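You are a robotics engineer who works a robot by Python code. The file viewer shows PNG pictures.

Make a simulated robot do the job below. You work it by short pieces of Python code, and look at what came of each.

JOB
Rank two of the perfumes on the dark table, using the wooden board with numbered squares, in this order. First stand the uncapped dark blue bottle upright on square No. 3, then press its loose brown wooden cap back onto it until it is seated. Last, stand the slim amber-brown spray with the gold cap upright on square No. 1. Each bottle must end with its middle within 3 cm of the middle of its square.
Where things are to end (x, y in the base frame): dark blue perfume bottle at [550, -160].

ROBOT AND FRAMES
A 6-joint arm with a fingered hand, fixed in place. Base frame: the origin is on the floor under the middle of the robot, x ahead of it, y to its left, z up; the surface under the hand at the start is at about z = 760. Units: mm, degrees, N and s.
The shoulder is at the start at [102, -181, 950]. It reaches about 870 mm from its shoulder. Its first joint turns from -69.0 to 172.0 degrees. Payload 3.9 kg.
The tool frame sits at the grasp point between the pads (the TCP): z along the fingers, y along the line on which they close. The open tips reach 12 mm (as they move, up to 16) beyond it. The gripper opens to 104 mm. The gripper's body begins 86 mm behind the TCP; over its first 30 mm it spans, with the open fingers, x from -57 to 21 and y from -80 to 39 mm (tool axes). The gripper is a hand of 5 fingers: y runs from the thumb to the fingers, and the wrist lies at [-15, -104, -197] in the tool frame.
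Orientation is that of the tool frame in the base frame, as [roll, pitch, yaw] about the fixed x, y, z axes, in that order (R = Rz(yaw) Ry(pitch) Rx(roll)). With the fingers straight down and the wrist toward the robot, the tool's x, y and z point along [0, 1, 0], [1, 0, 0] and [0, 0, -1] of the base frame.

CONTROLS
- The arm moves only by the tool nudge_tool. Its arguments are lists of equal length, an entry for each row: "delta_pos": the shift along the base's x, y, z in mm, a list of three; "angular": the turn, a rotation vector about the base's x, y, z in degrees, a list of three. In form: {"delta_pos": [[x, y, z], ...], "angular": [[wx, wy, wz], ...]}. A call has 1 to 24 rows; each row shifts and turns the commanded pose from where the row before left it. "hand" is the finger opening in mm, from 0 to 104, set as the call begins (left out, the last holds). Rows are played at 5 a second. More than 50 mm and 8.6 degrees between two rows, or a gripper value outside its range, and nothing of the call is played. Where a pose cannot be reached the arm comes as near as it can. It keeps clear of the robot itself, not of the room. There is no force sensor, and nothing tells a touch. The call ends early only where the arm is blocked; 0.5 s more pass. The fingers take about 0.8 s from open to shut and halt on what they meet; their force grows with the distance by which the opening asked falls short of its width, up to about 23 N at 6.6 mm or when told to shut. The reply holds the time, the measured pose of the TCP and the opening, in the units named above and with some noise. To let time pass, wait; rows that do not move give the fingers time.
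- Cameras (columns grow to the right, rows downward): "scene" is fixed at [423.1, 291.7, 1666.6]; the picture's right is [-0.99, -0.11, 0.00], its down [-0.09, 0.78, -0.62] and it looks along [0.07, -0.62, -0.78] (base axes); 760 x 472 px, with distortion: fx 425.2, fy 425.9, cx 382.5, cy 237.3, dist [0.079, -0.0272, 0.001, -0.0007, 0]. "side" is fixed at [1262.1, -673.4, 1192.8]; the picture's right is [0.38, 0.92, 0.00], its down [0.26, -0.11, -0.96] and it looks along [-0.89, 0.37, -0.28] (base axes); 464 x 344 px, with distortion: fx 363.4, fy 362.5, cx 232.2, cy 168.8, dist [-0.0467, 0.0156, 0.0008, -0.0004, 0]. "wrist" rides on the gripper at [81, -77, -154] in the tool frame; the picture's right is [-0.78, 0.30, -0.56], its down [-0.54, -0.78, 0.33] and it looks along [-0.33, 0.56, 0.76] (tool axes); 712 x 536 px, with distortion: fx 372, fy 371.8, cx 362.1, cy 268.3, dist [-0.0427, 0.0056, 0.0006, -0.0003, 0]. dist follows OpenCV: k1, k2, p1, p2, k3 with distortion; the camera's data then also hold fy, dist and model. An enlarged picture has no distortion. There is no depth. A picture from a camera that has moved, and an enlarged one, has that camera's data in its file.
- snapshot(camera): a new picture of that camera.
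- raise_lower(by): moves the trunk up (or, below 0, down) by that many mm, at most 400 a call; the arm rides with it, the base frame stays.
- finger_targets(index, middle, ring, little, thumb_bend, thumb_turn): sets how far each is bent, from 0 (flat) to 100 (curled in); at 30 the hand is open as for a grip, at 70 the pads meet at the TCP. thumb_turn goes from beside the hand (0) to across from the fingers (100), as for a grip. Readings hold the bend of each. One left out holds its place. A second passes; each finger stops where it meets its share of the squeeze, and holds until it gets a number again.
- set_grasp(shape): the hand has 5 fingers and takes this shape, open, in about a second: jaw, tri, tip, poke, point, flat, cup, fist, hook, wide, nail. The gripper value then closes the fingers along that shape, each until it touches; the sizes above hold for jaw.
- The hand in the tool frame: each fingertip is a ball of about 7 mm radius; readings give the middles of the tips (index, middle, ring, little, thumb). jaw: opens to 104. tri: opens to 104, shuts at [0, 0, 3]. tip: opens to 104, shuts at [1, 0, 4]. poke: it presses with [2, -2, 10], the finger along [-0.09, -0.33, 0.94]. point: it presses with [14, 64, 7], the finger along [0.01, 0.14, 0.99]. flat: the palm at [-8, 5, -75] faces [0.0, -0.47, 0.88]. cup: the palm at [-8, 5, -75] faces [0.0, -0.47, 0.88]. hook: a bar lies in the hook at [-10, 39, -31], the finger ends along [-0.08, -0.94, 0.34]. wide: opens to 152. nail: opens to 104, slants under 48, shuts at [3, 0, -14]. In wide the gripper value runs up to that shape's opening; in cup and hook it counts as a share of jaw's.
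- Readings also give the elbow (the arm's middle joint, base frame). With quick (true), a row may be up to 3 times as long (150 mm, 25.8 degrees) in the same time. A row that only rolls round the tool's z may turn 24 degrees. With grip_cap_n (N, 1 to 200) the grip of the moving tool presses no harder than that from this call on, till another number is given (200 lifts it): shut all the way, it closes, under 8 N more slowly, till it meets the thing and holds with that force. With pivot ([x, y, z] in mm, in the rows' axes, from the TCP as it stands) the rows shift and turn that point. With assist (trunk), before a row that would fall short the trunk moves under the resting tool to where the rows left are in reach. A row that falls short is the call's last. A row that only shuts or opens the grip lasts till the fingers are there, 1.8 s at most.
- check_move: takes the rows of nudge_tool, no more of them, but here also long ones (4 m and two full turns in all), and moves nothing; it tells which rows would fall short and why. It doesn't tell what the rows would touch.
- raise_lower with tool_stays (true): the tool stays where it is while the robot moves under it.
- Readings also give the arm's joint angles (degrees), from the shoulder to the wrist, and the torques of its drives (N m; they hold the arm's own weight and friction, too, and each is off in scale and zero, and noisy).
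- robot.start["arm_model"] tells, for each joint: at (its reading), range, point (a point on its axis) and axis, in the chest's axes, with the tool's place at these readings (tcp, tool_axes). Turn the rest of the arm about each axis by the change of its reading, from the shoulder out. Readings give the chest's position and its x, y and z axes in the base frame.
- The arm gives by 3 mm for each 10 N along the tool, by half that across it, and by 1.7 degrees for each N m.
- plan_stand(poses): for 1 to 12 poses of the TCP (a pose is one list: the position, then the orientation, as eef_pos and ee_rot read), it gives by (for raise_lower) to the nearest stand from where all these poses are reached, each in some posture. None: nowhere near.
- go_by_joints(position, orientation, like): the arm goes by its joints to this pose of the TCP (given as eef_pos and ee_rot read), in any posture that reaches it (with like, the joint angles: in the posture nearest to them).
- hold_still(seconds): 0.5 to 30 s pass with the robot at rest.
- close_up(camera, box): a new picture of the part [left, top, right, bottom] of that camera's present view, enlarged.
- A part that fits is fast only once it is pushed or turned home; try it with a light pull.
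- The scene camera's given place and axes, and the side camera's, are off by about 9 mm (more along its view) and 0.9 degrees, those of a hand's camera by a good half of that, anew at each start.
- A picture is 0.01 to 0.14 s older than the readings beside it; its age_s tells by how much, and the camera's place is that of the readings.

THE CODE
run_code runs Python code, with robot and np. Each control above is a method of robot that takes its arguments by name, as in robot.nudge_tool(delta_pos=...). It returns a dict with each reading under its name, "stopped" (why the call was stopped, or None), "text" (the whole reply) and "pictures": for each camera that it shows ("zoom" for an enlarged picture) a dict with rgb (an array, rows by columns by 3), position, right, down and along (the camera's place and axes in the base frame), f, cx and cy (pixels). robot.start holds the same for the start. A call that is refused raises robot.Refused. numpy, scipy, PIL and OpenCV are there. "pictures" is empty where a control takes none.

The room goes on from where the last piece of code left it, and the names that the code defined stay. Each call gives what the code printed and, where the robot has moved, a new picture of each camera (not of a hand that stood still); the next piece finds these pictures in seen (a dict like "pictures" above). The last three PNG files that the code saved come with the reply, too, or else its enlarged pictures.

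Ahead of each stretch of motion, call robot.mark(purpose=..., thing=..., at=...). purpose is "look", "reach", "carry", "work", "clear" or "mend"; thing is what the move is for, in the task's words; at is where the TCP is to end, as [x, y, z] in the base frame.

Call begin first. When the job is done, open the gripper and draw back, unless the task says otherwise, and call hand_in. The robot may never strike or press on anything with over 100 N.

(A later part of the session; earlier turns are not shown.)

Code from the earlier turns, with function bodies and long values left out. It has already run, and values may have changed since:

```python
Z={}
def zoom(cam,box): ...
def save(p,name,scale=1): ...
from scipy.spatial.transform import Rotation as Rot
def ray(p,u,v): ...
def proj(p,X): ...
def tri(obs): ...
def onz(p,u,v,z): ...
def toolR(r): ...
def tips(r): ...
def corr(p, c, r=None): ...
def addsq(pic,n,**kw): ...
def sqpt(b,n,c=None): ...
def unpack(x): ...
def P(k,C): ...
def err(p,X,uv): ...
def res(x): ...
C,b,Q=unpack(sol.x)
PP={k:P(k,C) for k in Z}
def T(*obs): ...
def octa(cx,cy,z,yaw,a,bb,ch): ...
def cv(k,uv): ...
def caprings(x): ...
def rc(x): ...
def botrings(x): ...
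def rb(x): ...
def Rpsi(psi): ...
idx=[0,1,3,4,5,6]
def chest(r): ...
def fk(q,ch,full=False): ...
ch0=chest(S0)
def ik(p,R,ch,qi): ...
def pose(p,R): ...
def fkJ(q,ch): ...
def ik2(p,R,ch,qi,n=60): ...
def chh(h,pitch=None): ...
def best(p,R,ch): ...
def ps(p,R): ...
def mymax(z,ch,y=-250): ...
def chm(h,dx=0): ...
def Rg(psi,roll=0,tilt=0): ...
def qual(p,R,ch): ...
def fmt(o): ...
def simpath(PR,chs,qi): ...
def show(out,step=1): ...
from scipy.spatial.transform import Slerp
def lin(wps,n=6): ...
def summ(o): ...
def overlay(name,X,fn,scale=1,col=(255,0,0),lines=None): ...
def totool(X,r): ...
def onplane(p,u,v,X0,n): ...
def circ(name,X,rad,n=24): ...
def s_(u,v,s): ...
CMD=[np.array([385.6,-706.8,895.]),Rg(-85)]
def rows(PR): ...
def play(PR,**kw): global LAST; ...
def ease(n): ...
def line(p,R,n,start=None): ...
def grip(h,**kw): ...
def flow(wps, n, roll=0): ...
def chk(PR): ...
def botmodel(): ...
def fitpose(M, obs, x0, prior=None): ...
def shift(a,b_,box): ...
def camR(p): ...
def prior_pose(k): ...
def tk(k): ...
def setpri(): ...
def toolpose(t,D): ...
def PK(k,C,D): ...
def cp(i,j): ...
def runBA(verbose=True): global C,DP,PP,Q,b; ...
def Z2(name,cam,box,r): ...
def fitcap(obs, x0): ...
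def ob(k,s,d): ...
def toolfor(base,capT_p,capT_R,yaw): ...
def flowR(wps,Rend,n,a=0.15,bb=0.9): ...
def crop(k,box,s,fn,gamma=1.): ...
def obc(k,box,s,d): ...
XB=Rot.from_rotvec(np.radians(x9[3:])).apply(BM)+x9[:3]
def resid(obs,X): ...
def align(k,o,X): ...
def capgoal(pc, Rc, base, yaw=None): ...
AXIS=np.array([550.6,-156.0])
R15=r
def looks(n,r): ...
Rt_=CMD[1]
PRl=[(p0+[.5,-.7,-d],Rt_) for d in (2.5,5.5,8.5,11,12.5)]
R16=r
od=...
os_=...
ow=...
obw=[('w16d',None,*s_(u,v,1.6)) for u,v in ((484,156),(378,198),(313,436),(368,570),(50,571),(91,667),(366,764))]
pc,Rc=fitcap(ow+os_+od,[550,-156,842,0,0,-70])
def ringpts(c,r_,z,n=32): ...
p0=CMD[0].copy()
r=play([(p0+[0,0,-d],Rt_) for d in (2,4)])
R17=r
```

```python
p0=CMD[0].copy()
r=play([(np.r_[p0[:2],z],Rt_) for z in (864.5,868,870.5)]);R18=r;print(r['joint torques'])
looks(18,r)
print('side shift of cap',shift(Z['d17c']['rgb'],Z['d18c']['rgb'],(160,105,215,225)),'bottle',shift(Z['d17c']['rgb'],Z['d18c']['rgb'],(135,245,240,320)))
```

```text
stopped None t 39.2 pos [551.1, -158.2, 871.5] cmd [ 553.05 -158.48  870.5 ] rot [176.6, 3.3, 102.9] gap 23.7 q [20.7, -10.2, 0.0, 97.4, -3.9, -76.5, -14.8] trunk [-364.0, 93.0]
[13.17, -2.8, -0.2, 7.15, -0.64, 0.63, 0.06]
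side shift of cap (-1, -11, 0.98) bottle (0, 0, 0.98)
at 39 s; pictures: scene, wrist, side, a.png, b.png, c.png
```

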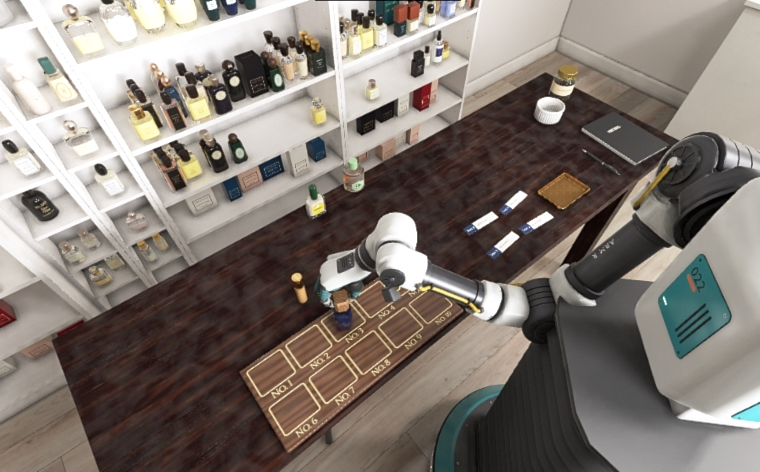

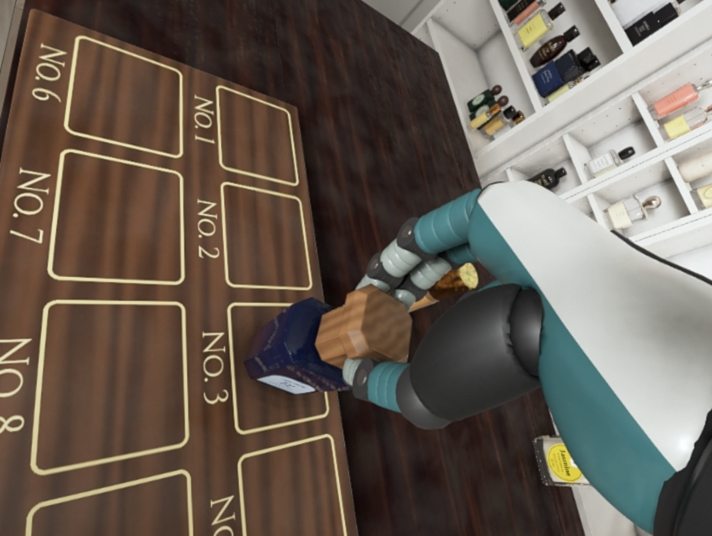

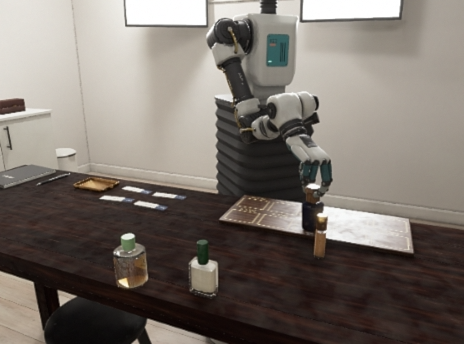

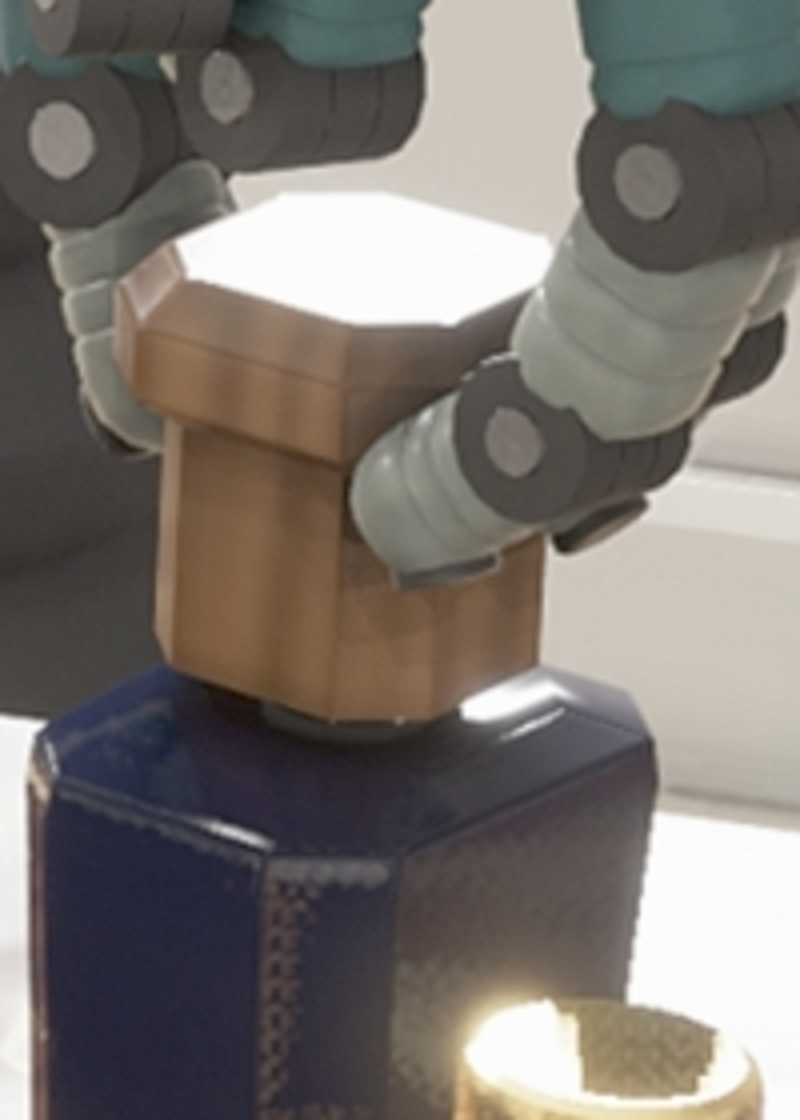

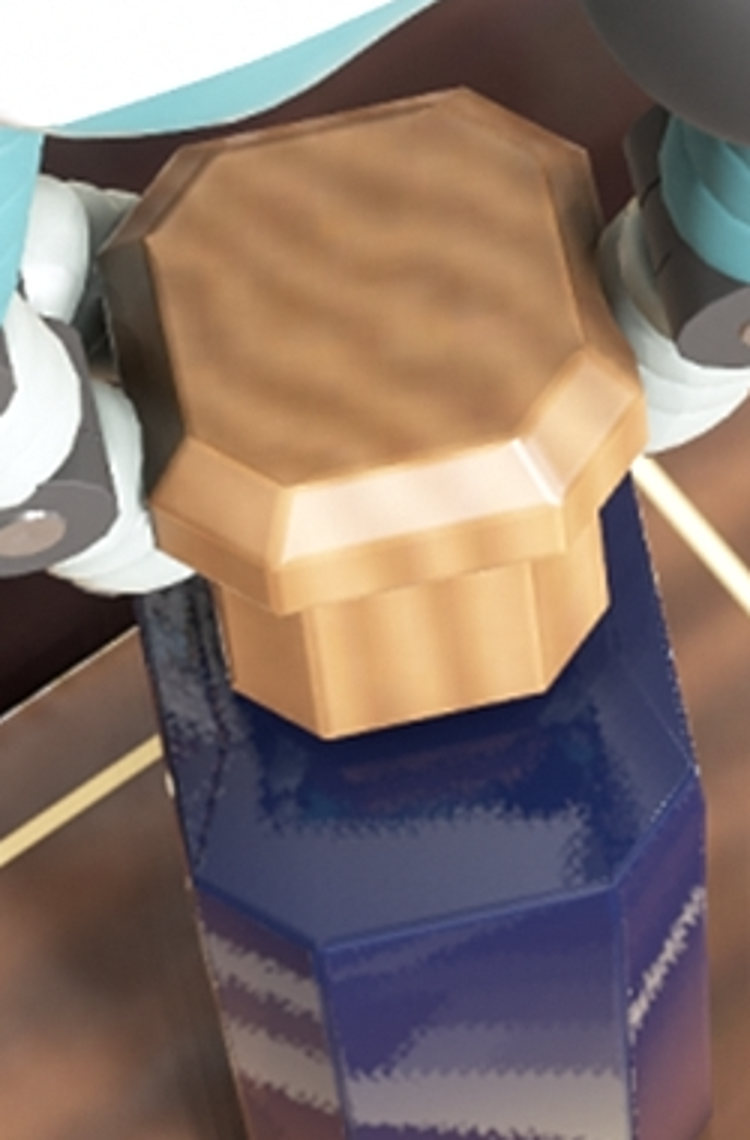

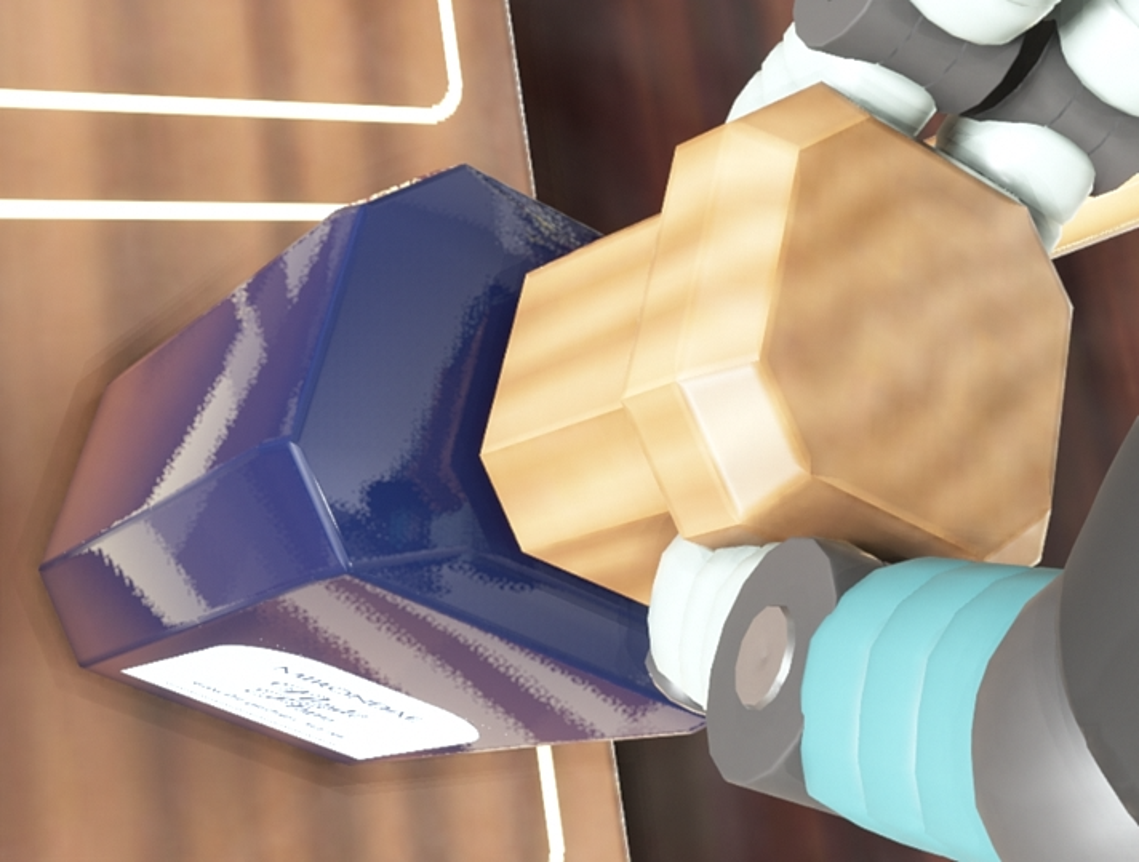

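```python
p0=CMD[0].copy()
robot.mark(purpose='work',thing='brown wooden cap',at=[float(p0[0]),float(p0[1]),866.])
r=play([(np.r_[p0[:2],z],Rt_) for z in (868,865,861,857,854,853)],grip_cap_n=200,hand=0);R19=r;print(R15['joint torques'],r['joint torques'],r['fingertips'])
looks(19,r)
print('side shift of cap',shift(Z['d17c']['rgb'],Z['d19c']['rgb'],(160,105,215,225)),'bottle',shift(Z['d17c']['rgb'],Z['d19c']['rgb'],(135,245,240,320)))
def force(r,ref):
    J=fkJ(np.array(r['joint angles']),chest(r))[2][:3]/1000
    dt=(np.array(r['joint torques'])-np.array(ref['joint torques']))[idx]
    return np.linalg.lstsq(J.T,-dt,rcond=None)[0]
for r_ in (R16,R17,R18,R19):print(force(r_,R15))
```

```text
stopped None t 40.6 pos [552.7, -157.9, 864.9] cmd [ 553.05 -158.48  853.  ] rot [175.9, 3.5, 102.9] gap 20.0 q [20.4, -9.9, 0.0, 96.1, -3.6, -74.4, -14.7] trunk [-364.0, 93.0]
[13.48, -1.71, -0.15, 6.54, -0.63, 0.84, 0.07] [4.72, -0.44, 0.02, 0.1, -0.45, -0.41, -0.07] [[6.8, 16.3, 4.4], [-9.4, 16.4, 3.9], [-25.2, -4.4, -65.9], [-37.3, -4.8, -70.1], [-0.1, -21.2, 2.9]]
side shift of cap (2, 1, 0.98) bottle (0, 1, 0.99)
[1.42 0.12 2.04]
[ 1.79 -0.35  5.59]
[ 3.77 -1.64 -2.38]
[-2.18  1.63 17.45]
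at 41 s; pictures: scene, wrist, side, a.png, b.png, c.png
```

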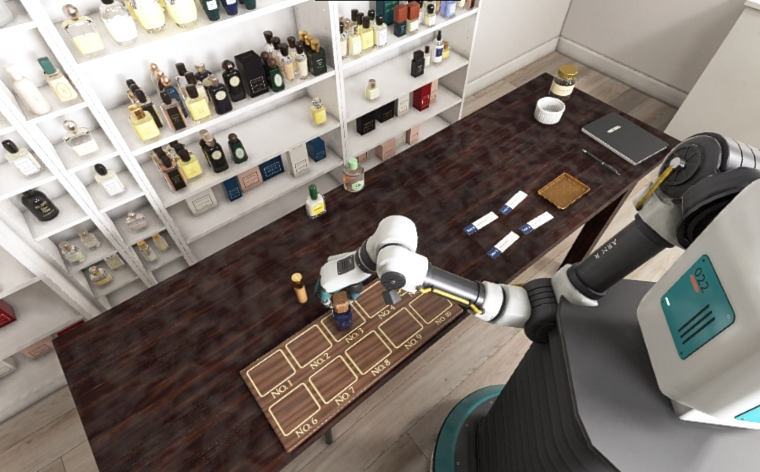

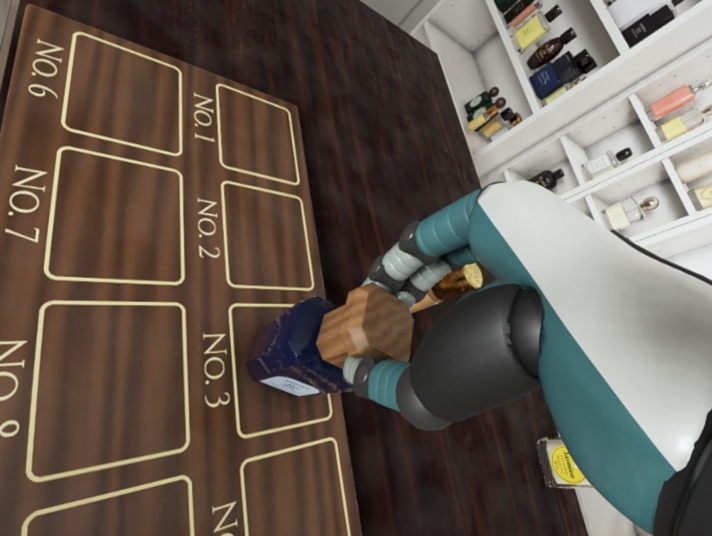

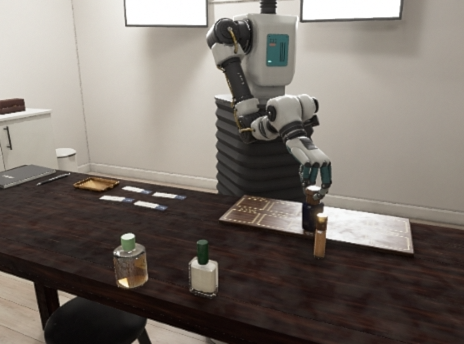

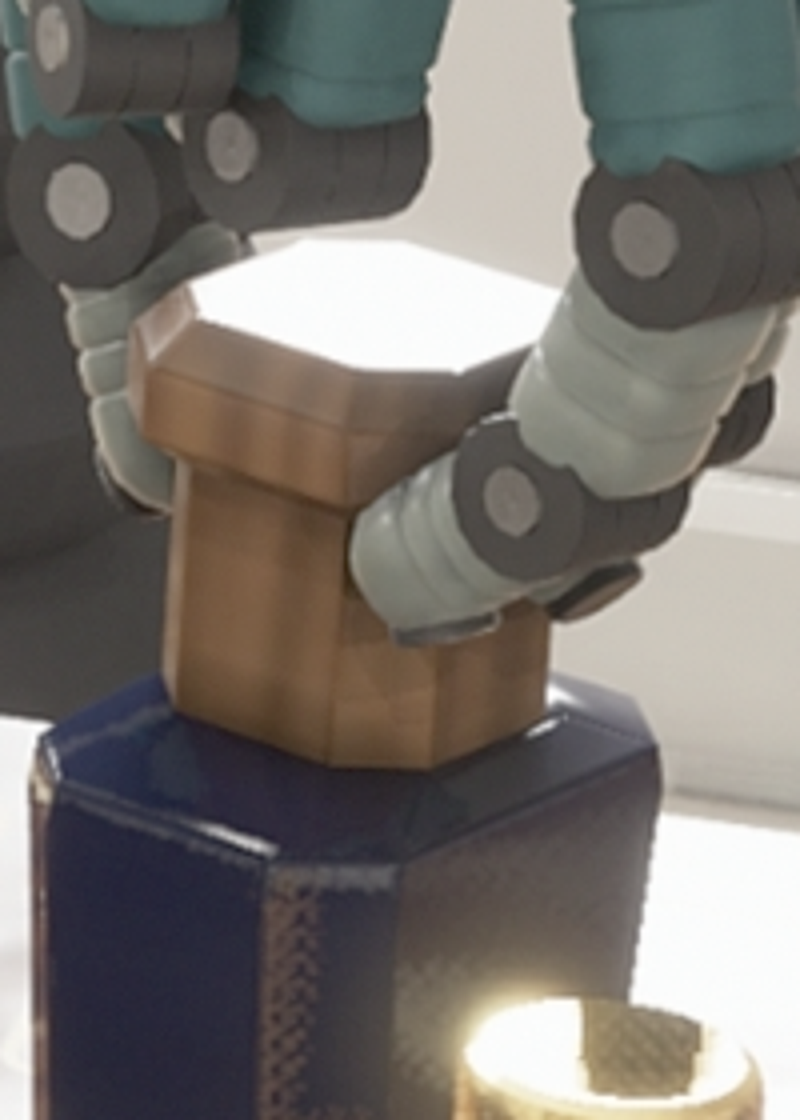

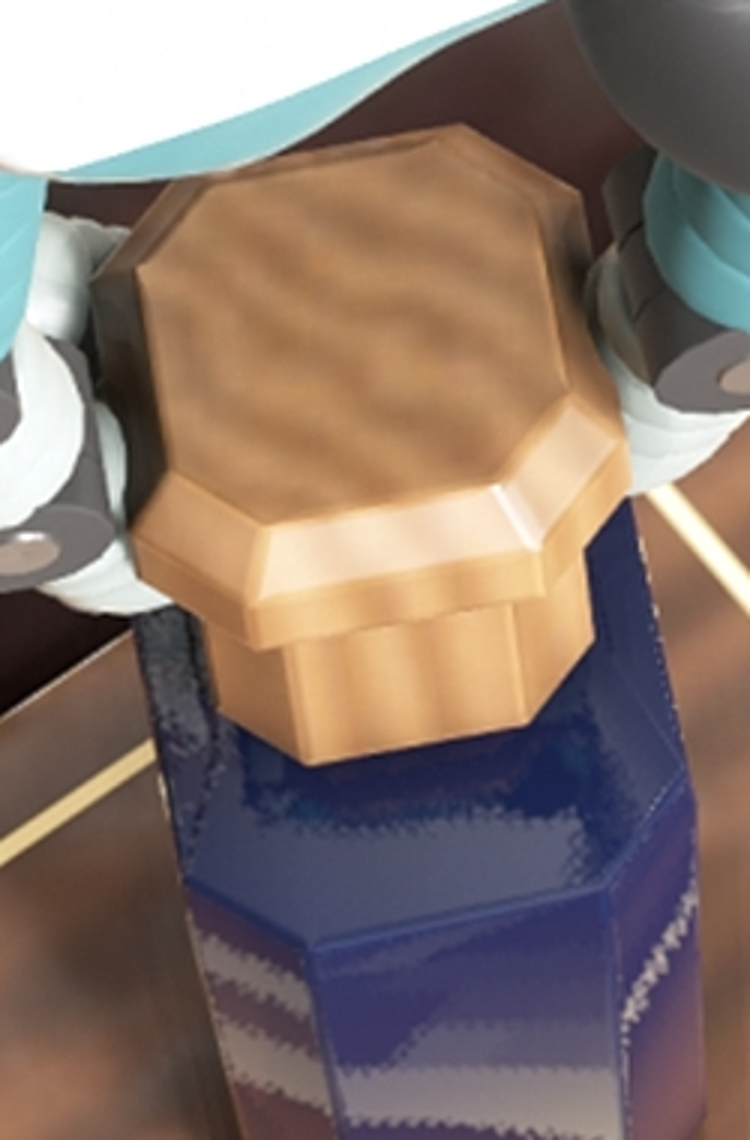

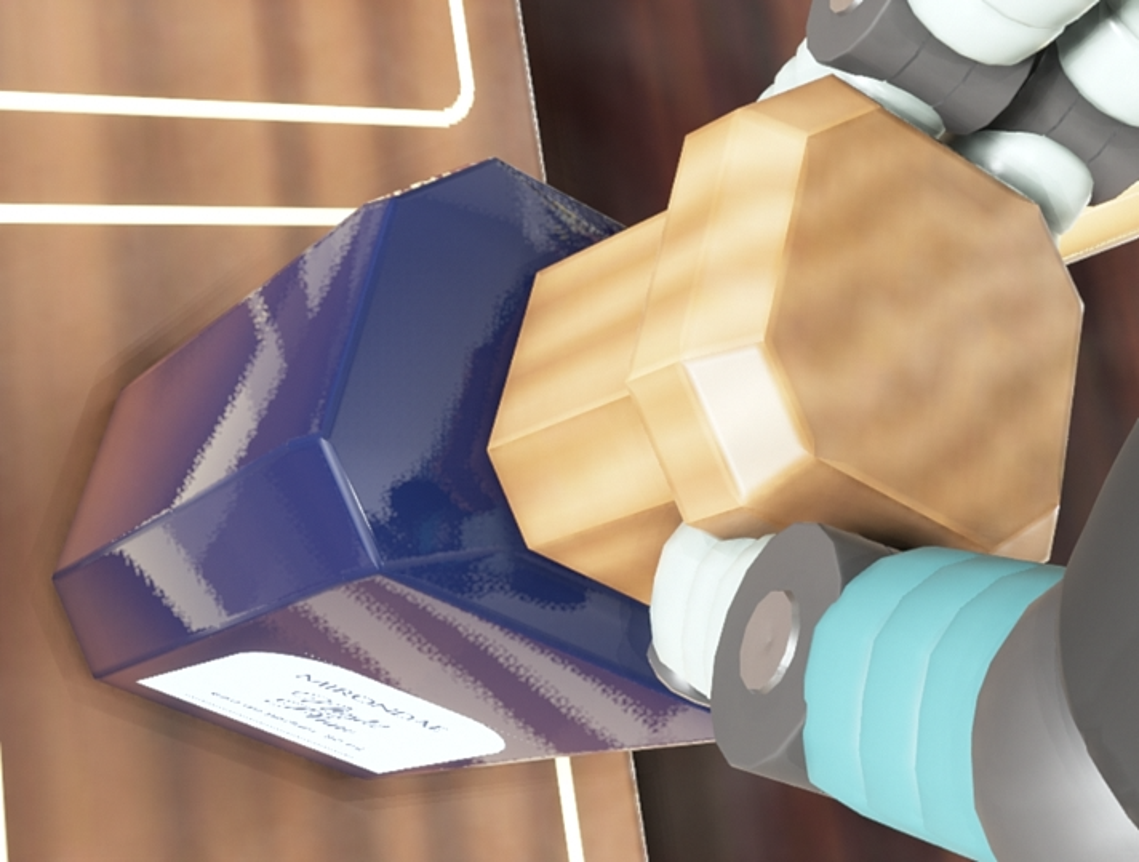

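```python
p0=CMD[0].copy()
r=play([(np.r_[p0[:2],z],Rt_) for z in (850,847,845,845)]);R20=r;print(r['joint torques'],r['fingertips'],force(r,R15))
looks(20,r)
print('side shift of cap',shift(Z['d17c']['rgb'],Z['d20c']['rgb'],(160,105,215,225)),'bottle',shift(Z['d17c']['rgb'],Z['d20c']['rgb'],(135,245,240,320)))
```

```text
stopped None t 41.6 pos [553.4, -159.5, 858.2] cmd [ 553.05 -158.48  845.  ] rot [175.8, 3.5, 102.8] gap 19.9 q [20.0, -9.6, 0.0, 95.1, -3.4, -72.9, -14.6] trunk [-364.0, 93.0]
[5.1, -1.38, -0.32, 0.11, -0.08, -0.36, -0.09] [[6.8, 16.3, 4.4], [-9.4, 16.4, 3.9], [-25.2, -4.4, -65.9], [-37.3, -4.8, -70.1], [-0.1, -21.2, 2.9]] [-2.54 -0.03 17.09]
side shift of cap (38, 8, 0.82) bottle (1, 1, 0.99)
at 42 s; pictures: scene, wrist, side, a.png, b.png, c.png
```

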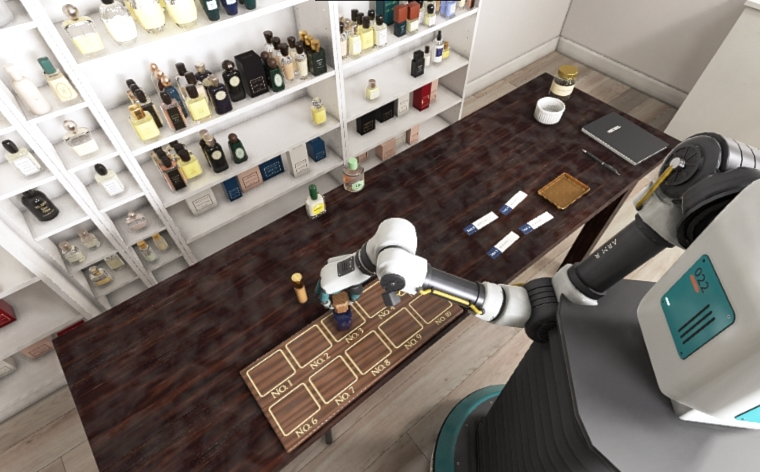

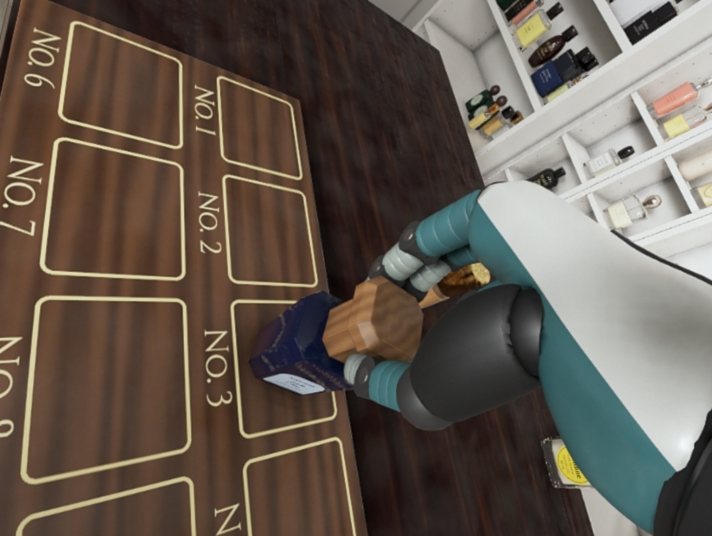

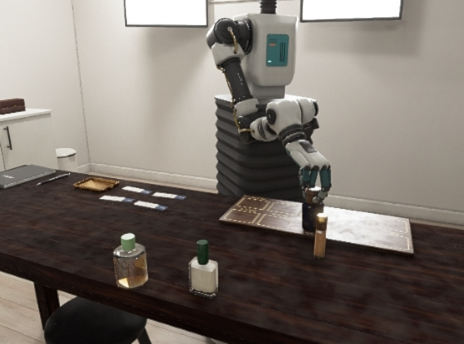

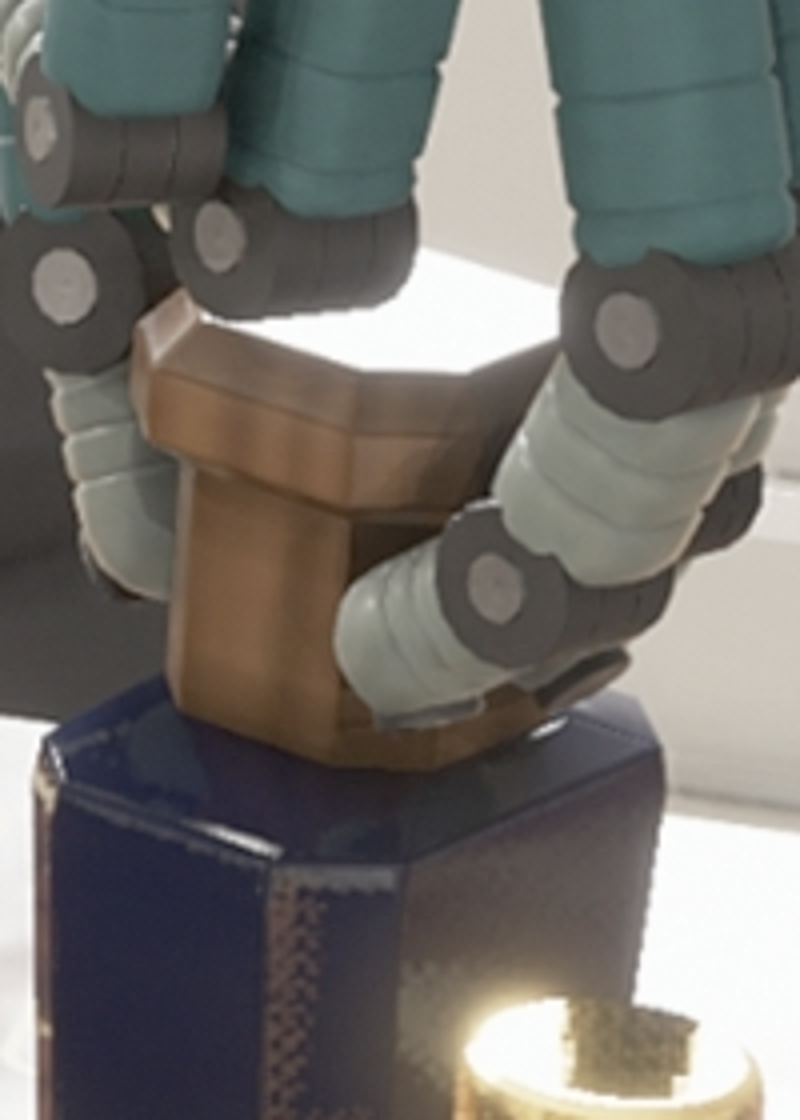

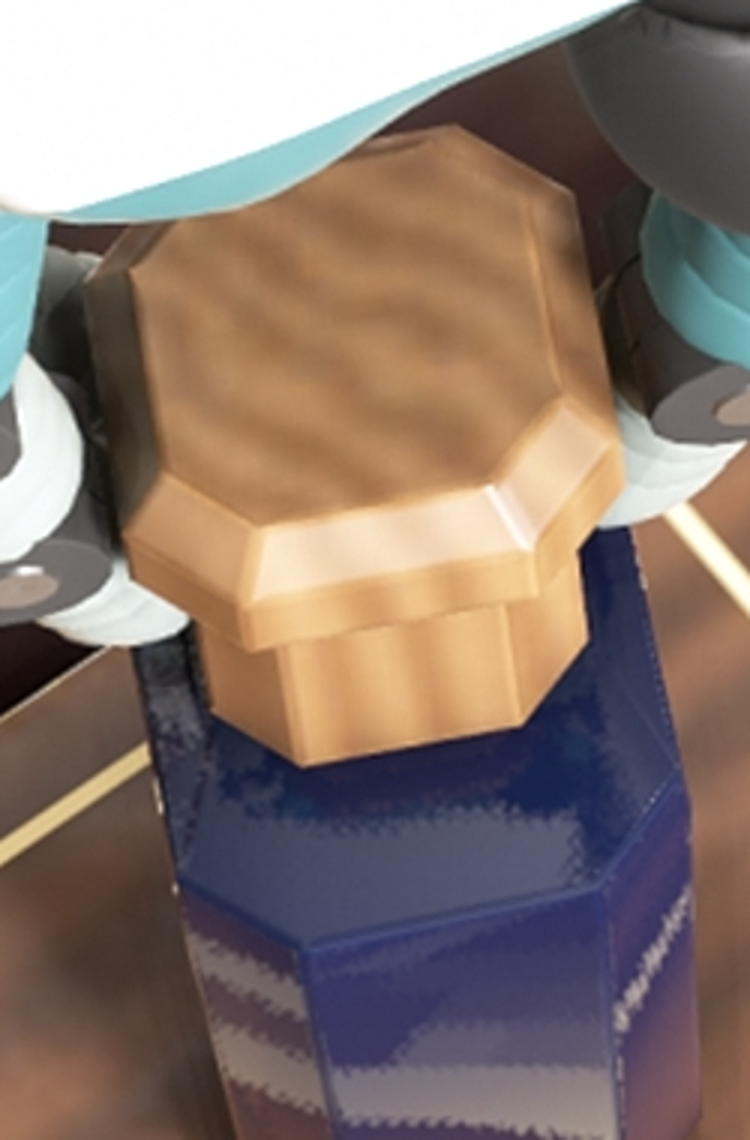

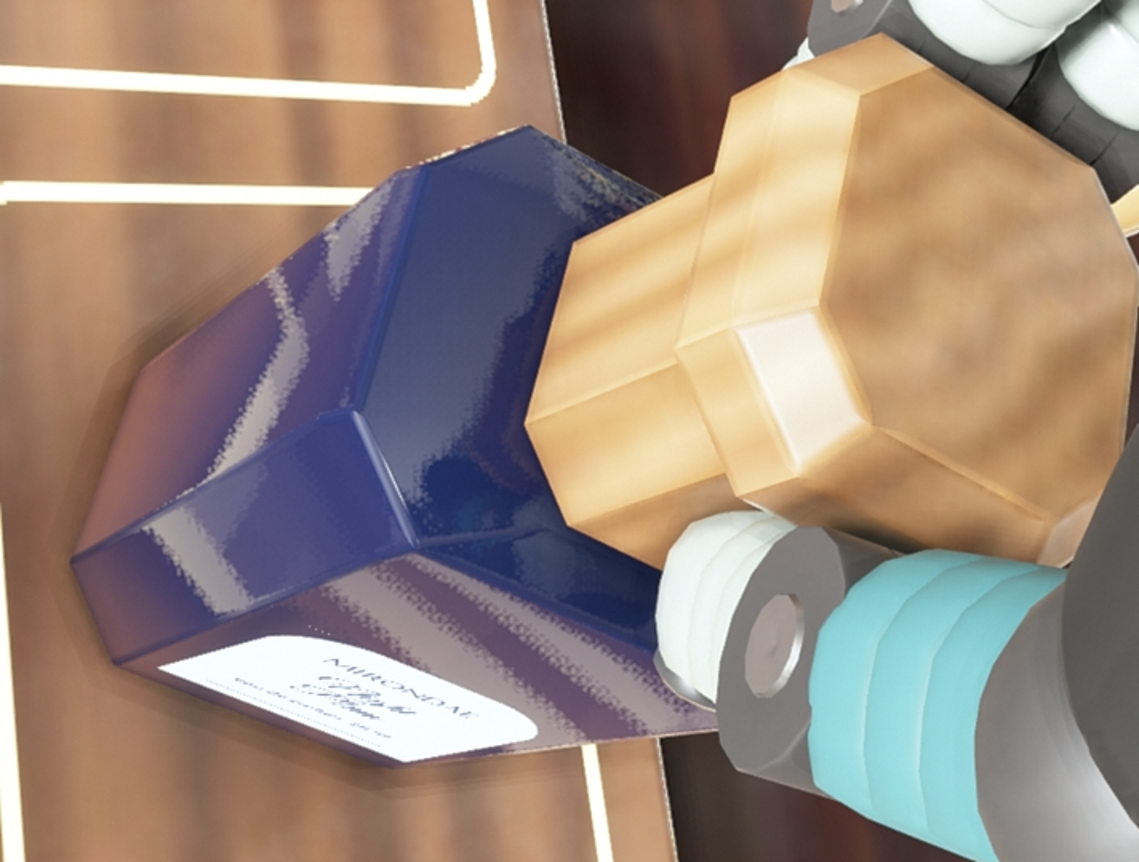

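```python
p0=CMD[0].copy()
r=play([(np.r_[p0[:2],z],Rt_) for z in (850,855,859,861.5)]);R21=r;print(r['joint torques'],force(r,R15))
looks(21,r)
print('side shift of cap',shift(Z['d20c']['rgb'],Z['d21c']['rgb'],(162,135,215,180)),'bottle',shift(Z['d20c']['rgb'],Z['d21c']['rgb'],(135,245,240,320)))
```

```text
stopped None t 42.7 pos [552.2, -158.6, 863.7] cmd [ 553.05 -158.48  861.5 ] rot [176.6, 3.4, 103.0] gap 19.3 q [20.3, -10.0, 0.0, 96.3, -3.7, -74.9, -14.7] trunk [-364.0, 93.0]
[13.53, -2.56, 0.13, 7.94, -0.74, 0.88, 0.03] [ 4.88 -1.12 -4.22]
side shift of cap (0, -12, 0.96) bottle (1, -11, 0.96)
at 43 s; pictures: scene, wrist, side, a.png, b.png, c.png
```

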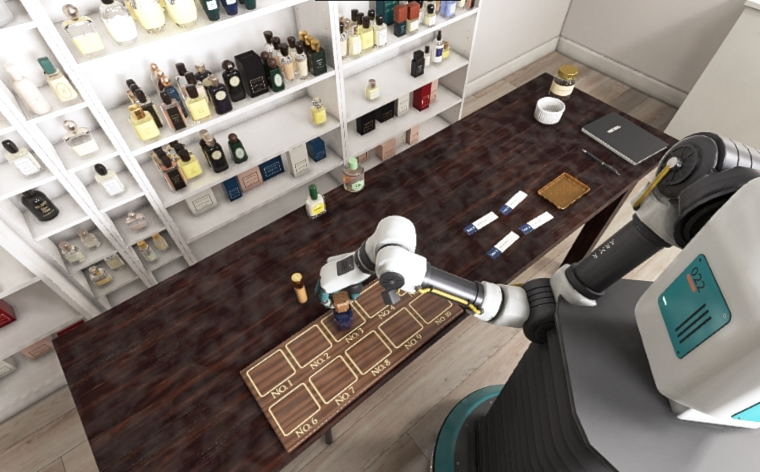

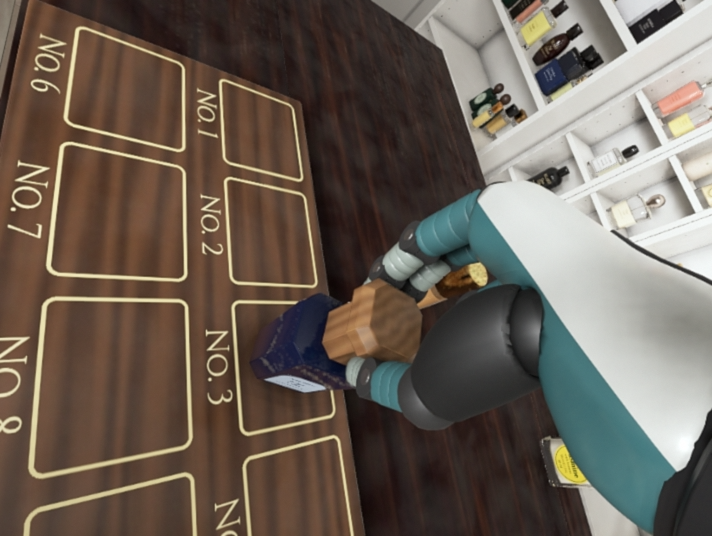

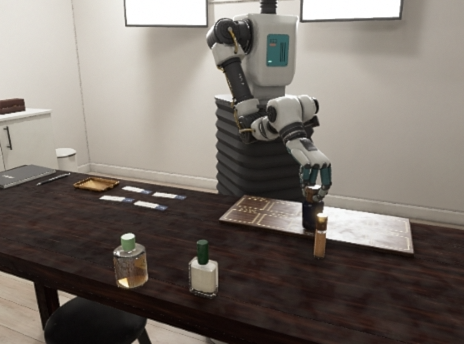

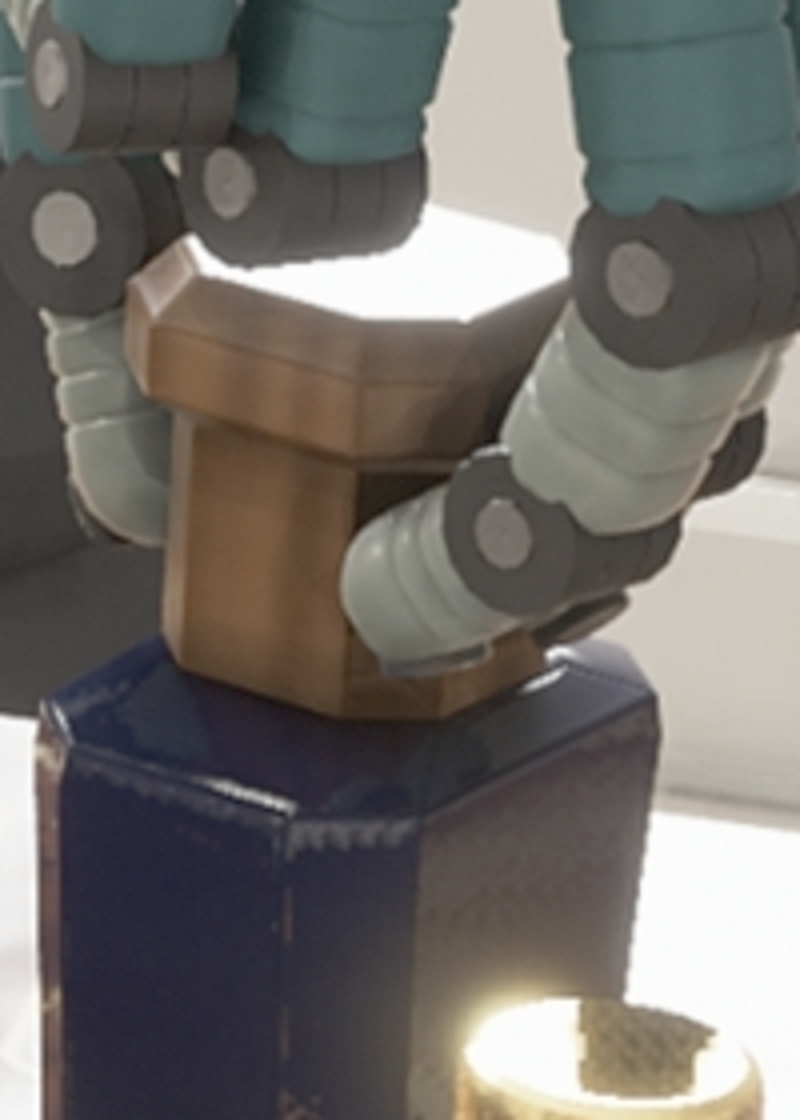

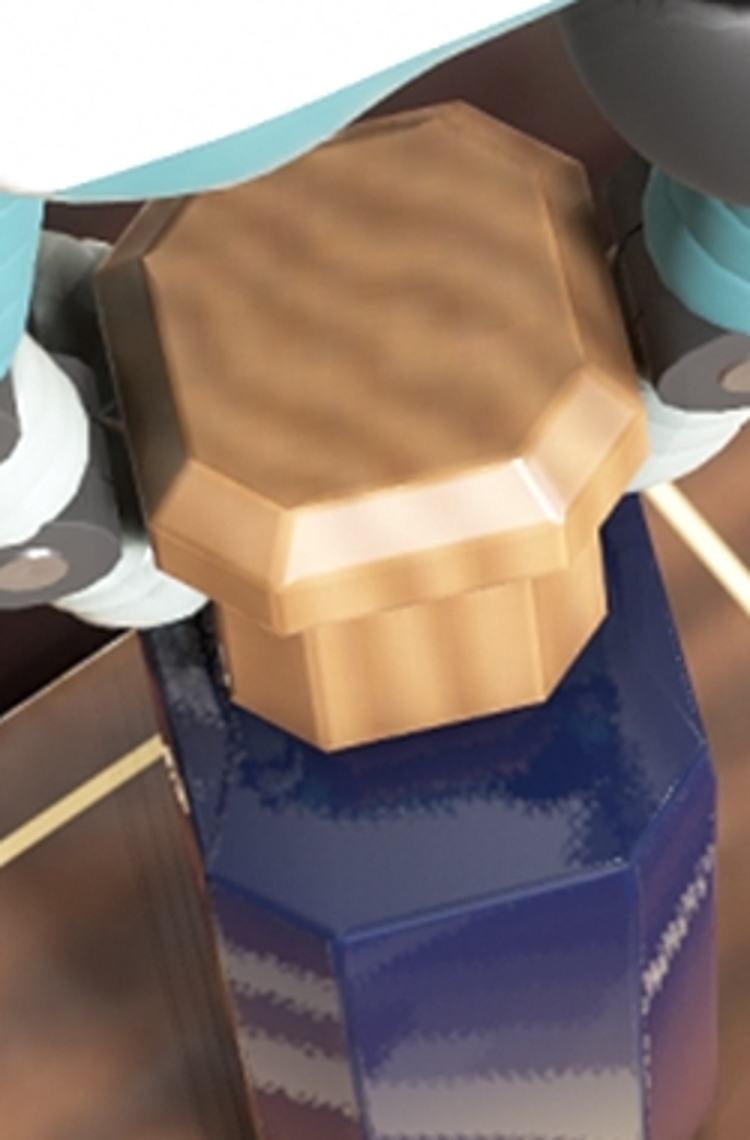

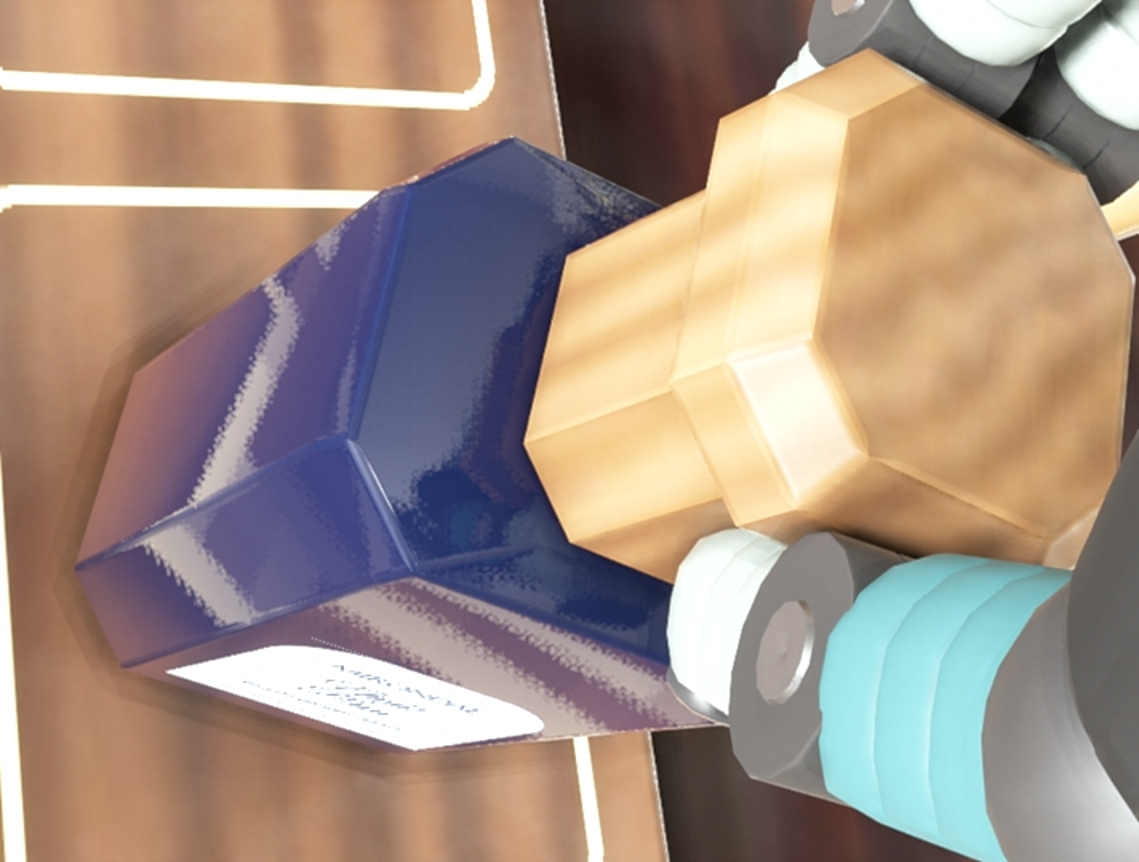

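```python
p0=CMD[0].copy()
r=play([(np.r_[p0[:2],z],Rt_) for z in (859.5,857.5,856)]);R22=r;print(r['joint torques'],force(r,R15))
Z2('d22c','side',[290,170,340,220],r);Z2('d22b','side',[280,175,350,240],r)
print('side shift of bottle',shift(Z['d20c']['rgb'],Z['d22c']['rgb'],(135,245,240,320)))
AMB=Q['amber'].copy();SQ1=sqpt(b,1);print(AMB,SQ1)
def chi(dh):
    t=(280+dh)/280;cA,RA=ch0;cB,RB=chest(R22)
    return cA+(cB-cA)*t,Slerp([0,1],Rot.from_matrix([RA,RB]))(t).as_matrix()
for dh in (0,-40,-60,-80):
  for psi in (25,32,40):
    w=[((659,-209,900),Rg(psi)),((659,-209,818),Rg(psi)),((663,-190,860),Rg(psi)),((683,-24,860),Rg(psi+5)),((683,-24,830),Rg(psi+5)),((683,-24,905),Rg(psi+5))]
    PR=lin(w,4);o=simpath(PR,[chi(dh)]*len(PR),[45,2,0,60,18,-70,-26]);print(dh,psi,summ(o),np.round(o[-5][0][idx]))
```

```text
stopped None t 43.6 pos [553.8, -156.8, 858.9] cmd [ 553.05 -158.48  856.  ] rot [176.5, 3.4, 103.0] gap 19.4 q [20.2, -10.0, 0.0, 95.5, -3.7, -74.1, -14.7] trunk [-364.0, 93.0]
[12.08, -1.68, 0.22, 5.88, -0.54, 0.6, 0.05] [ 1.04 -0.02  1.66]
side shift of bottle (3, -1, 0.97)
[ 659.14 -208.67  861.19] [683.29 -23.66 772.62]
0 25 maxerr 0.0 minsv 29 margin 7 [ 57. -14.  27.   6. -49. -23.]
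0 32 maxerr 0.0 minsv 6 margin 9 [ 63. -13.  17.  14. -47. -34.]
0 40 maxerr 25.9 minsv 0 margin 5 [ 63. -12.  19.  19. -52. -43.]
-40 25 maxerr 0.0 minsv 67 margin 6 [ 53. -16.  48.   3. -63. -22.]
-40 32 maxerr 0.0 minsv 60 margin 8 [ 55. -14.  45.   9. -64. -30.]
-40 40 maxerr 0.0 minsv 48 margin 9 [ 58. -13.  41.  15. -66. -39.]
-60 25 maxerr 0.0 minsv 78 margin 6 [ 53. -16.  54.   2. -68. -21.]
-60 32 maxerr 0.0 minsv 72 margin 7 [ 55. -15.  52.   8. -70. -29.]
-60 40 maxerr 0.0 minsv 62 margin 9 [ 58. -13.  49.  14. -71. -37.]
-80 25 maxerr 0.0 minsv 86 margin 5 [ 54. -17.  60.   1. -73. -21.]
-80 32 maxerr 0.0 minsv 81 margin 7 [ 56. -16.  58.   7. -74. -28.]
-80 40 maxerr 0.0 minsv 73 margin 8 [ 58. -14.  55.  13. -76. -36.]
at 44 s; pictures: scene, wrist, side, 338_zoom.png, 339_zoom.png
```

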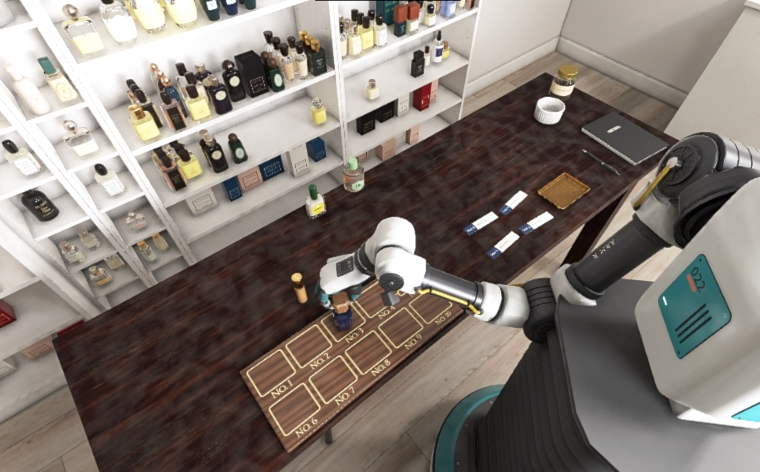

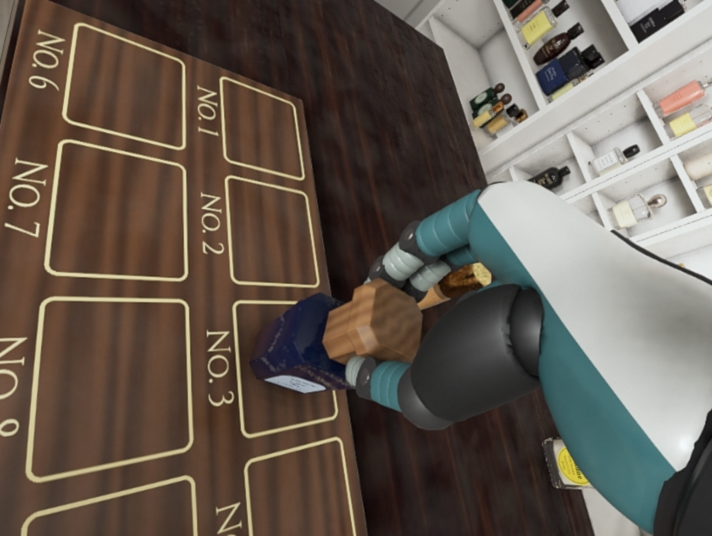

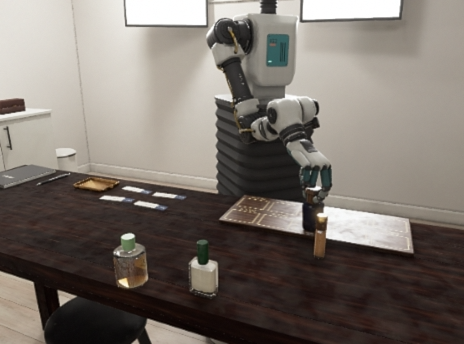

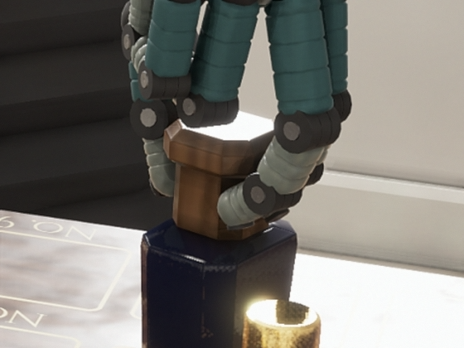

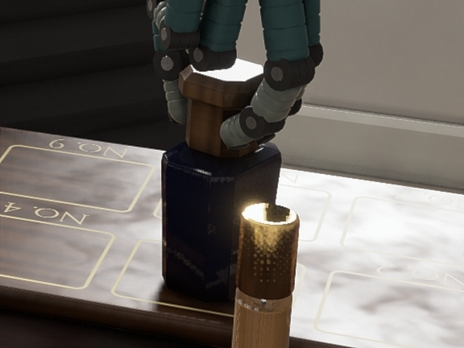

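```python
p0=CMD[0].copy()
robot.mark(purpose='clear',thing='brown wooden cap',at=[float(p0[0]),float(p0[1]),905.])
r=play([(p0,Rt_)]*2+[(p0+[0,0,d],Rt_) for d in (8,24,42,52)],hand=66)
robot.mark(purpose='reach',thing='amber-brown spray with the gold cap',at=[660.5,-208,818])
psiA=25
TA=AMB[:2]+Rg(psiA).apply([0,1.5,0])[:2]
PRa=flowR([CMD[0],(600,-181,915),(*TA,903)],Rg(psiA),7,a=0,bb=1)
r=play(PRa,hand=56);R23=r
Z2('w23','wrist',[270,270,450,410],r);Z2('d23','side',[285,165,365,265],r);Z2('s23','scene',[270,250,370,335],r)
```

```text
stopped None t 47.0 pos [553.7, -158.1, 909.4] cmd [ 553.05 -158.48  908.  ] rot [176.5, 3.2, 102.9] gap 66.3 q [23.7, -10.6, 0.0, 100.5, -4.4, -82.6, -14.8] trunk [-364.0, 93.0]
max step 28.9 4.7
stopped None t 48.9 pos [660.3, -208.1, 904.1] cmd [ 660.5  -208.04  903.  ] rot [179.9, -1.0, 115.0] gap 55.1 q [46.4, 3.1, 0.0, 64.3, 19.0, -76.1, -25.3] trunk [-364.0, 93.0]
at 49 s; pictures: scene, wrist, side, 343_zoom.png, 344_zoom.png, 345_zoom.png
```

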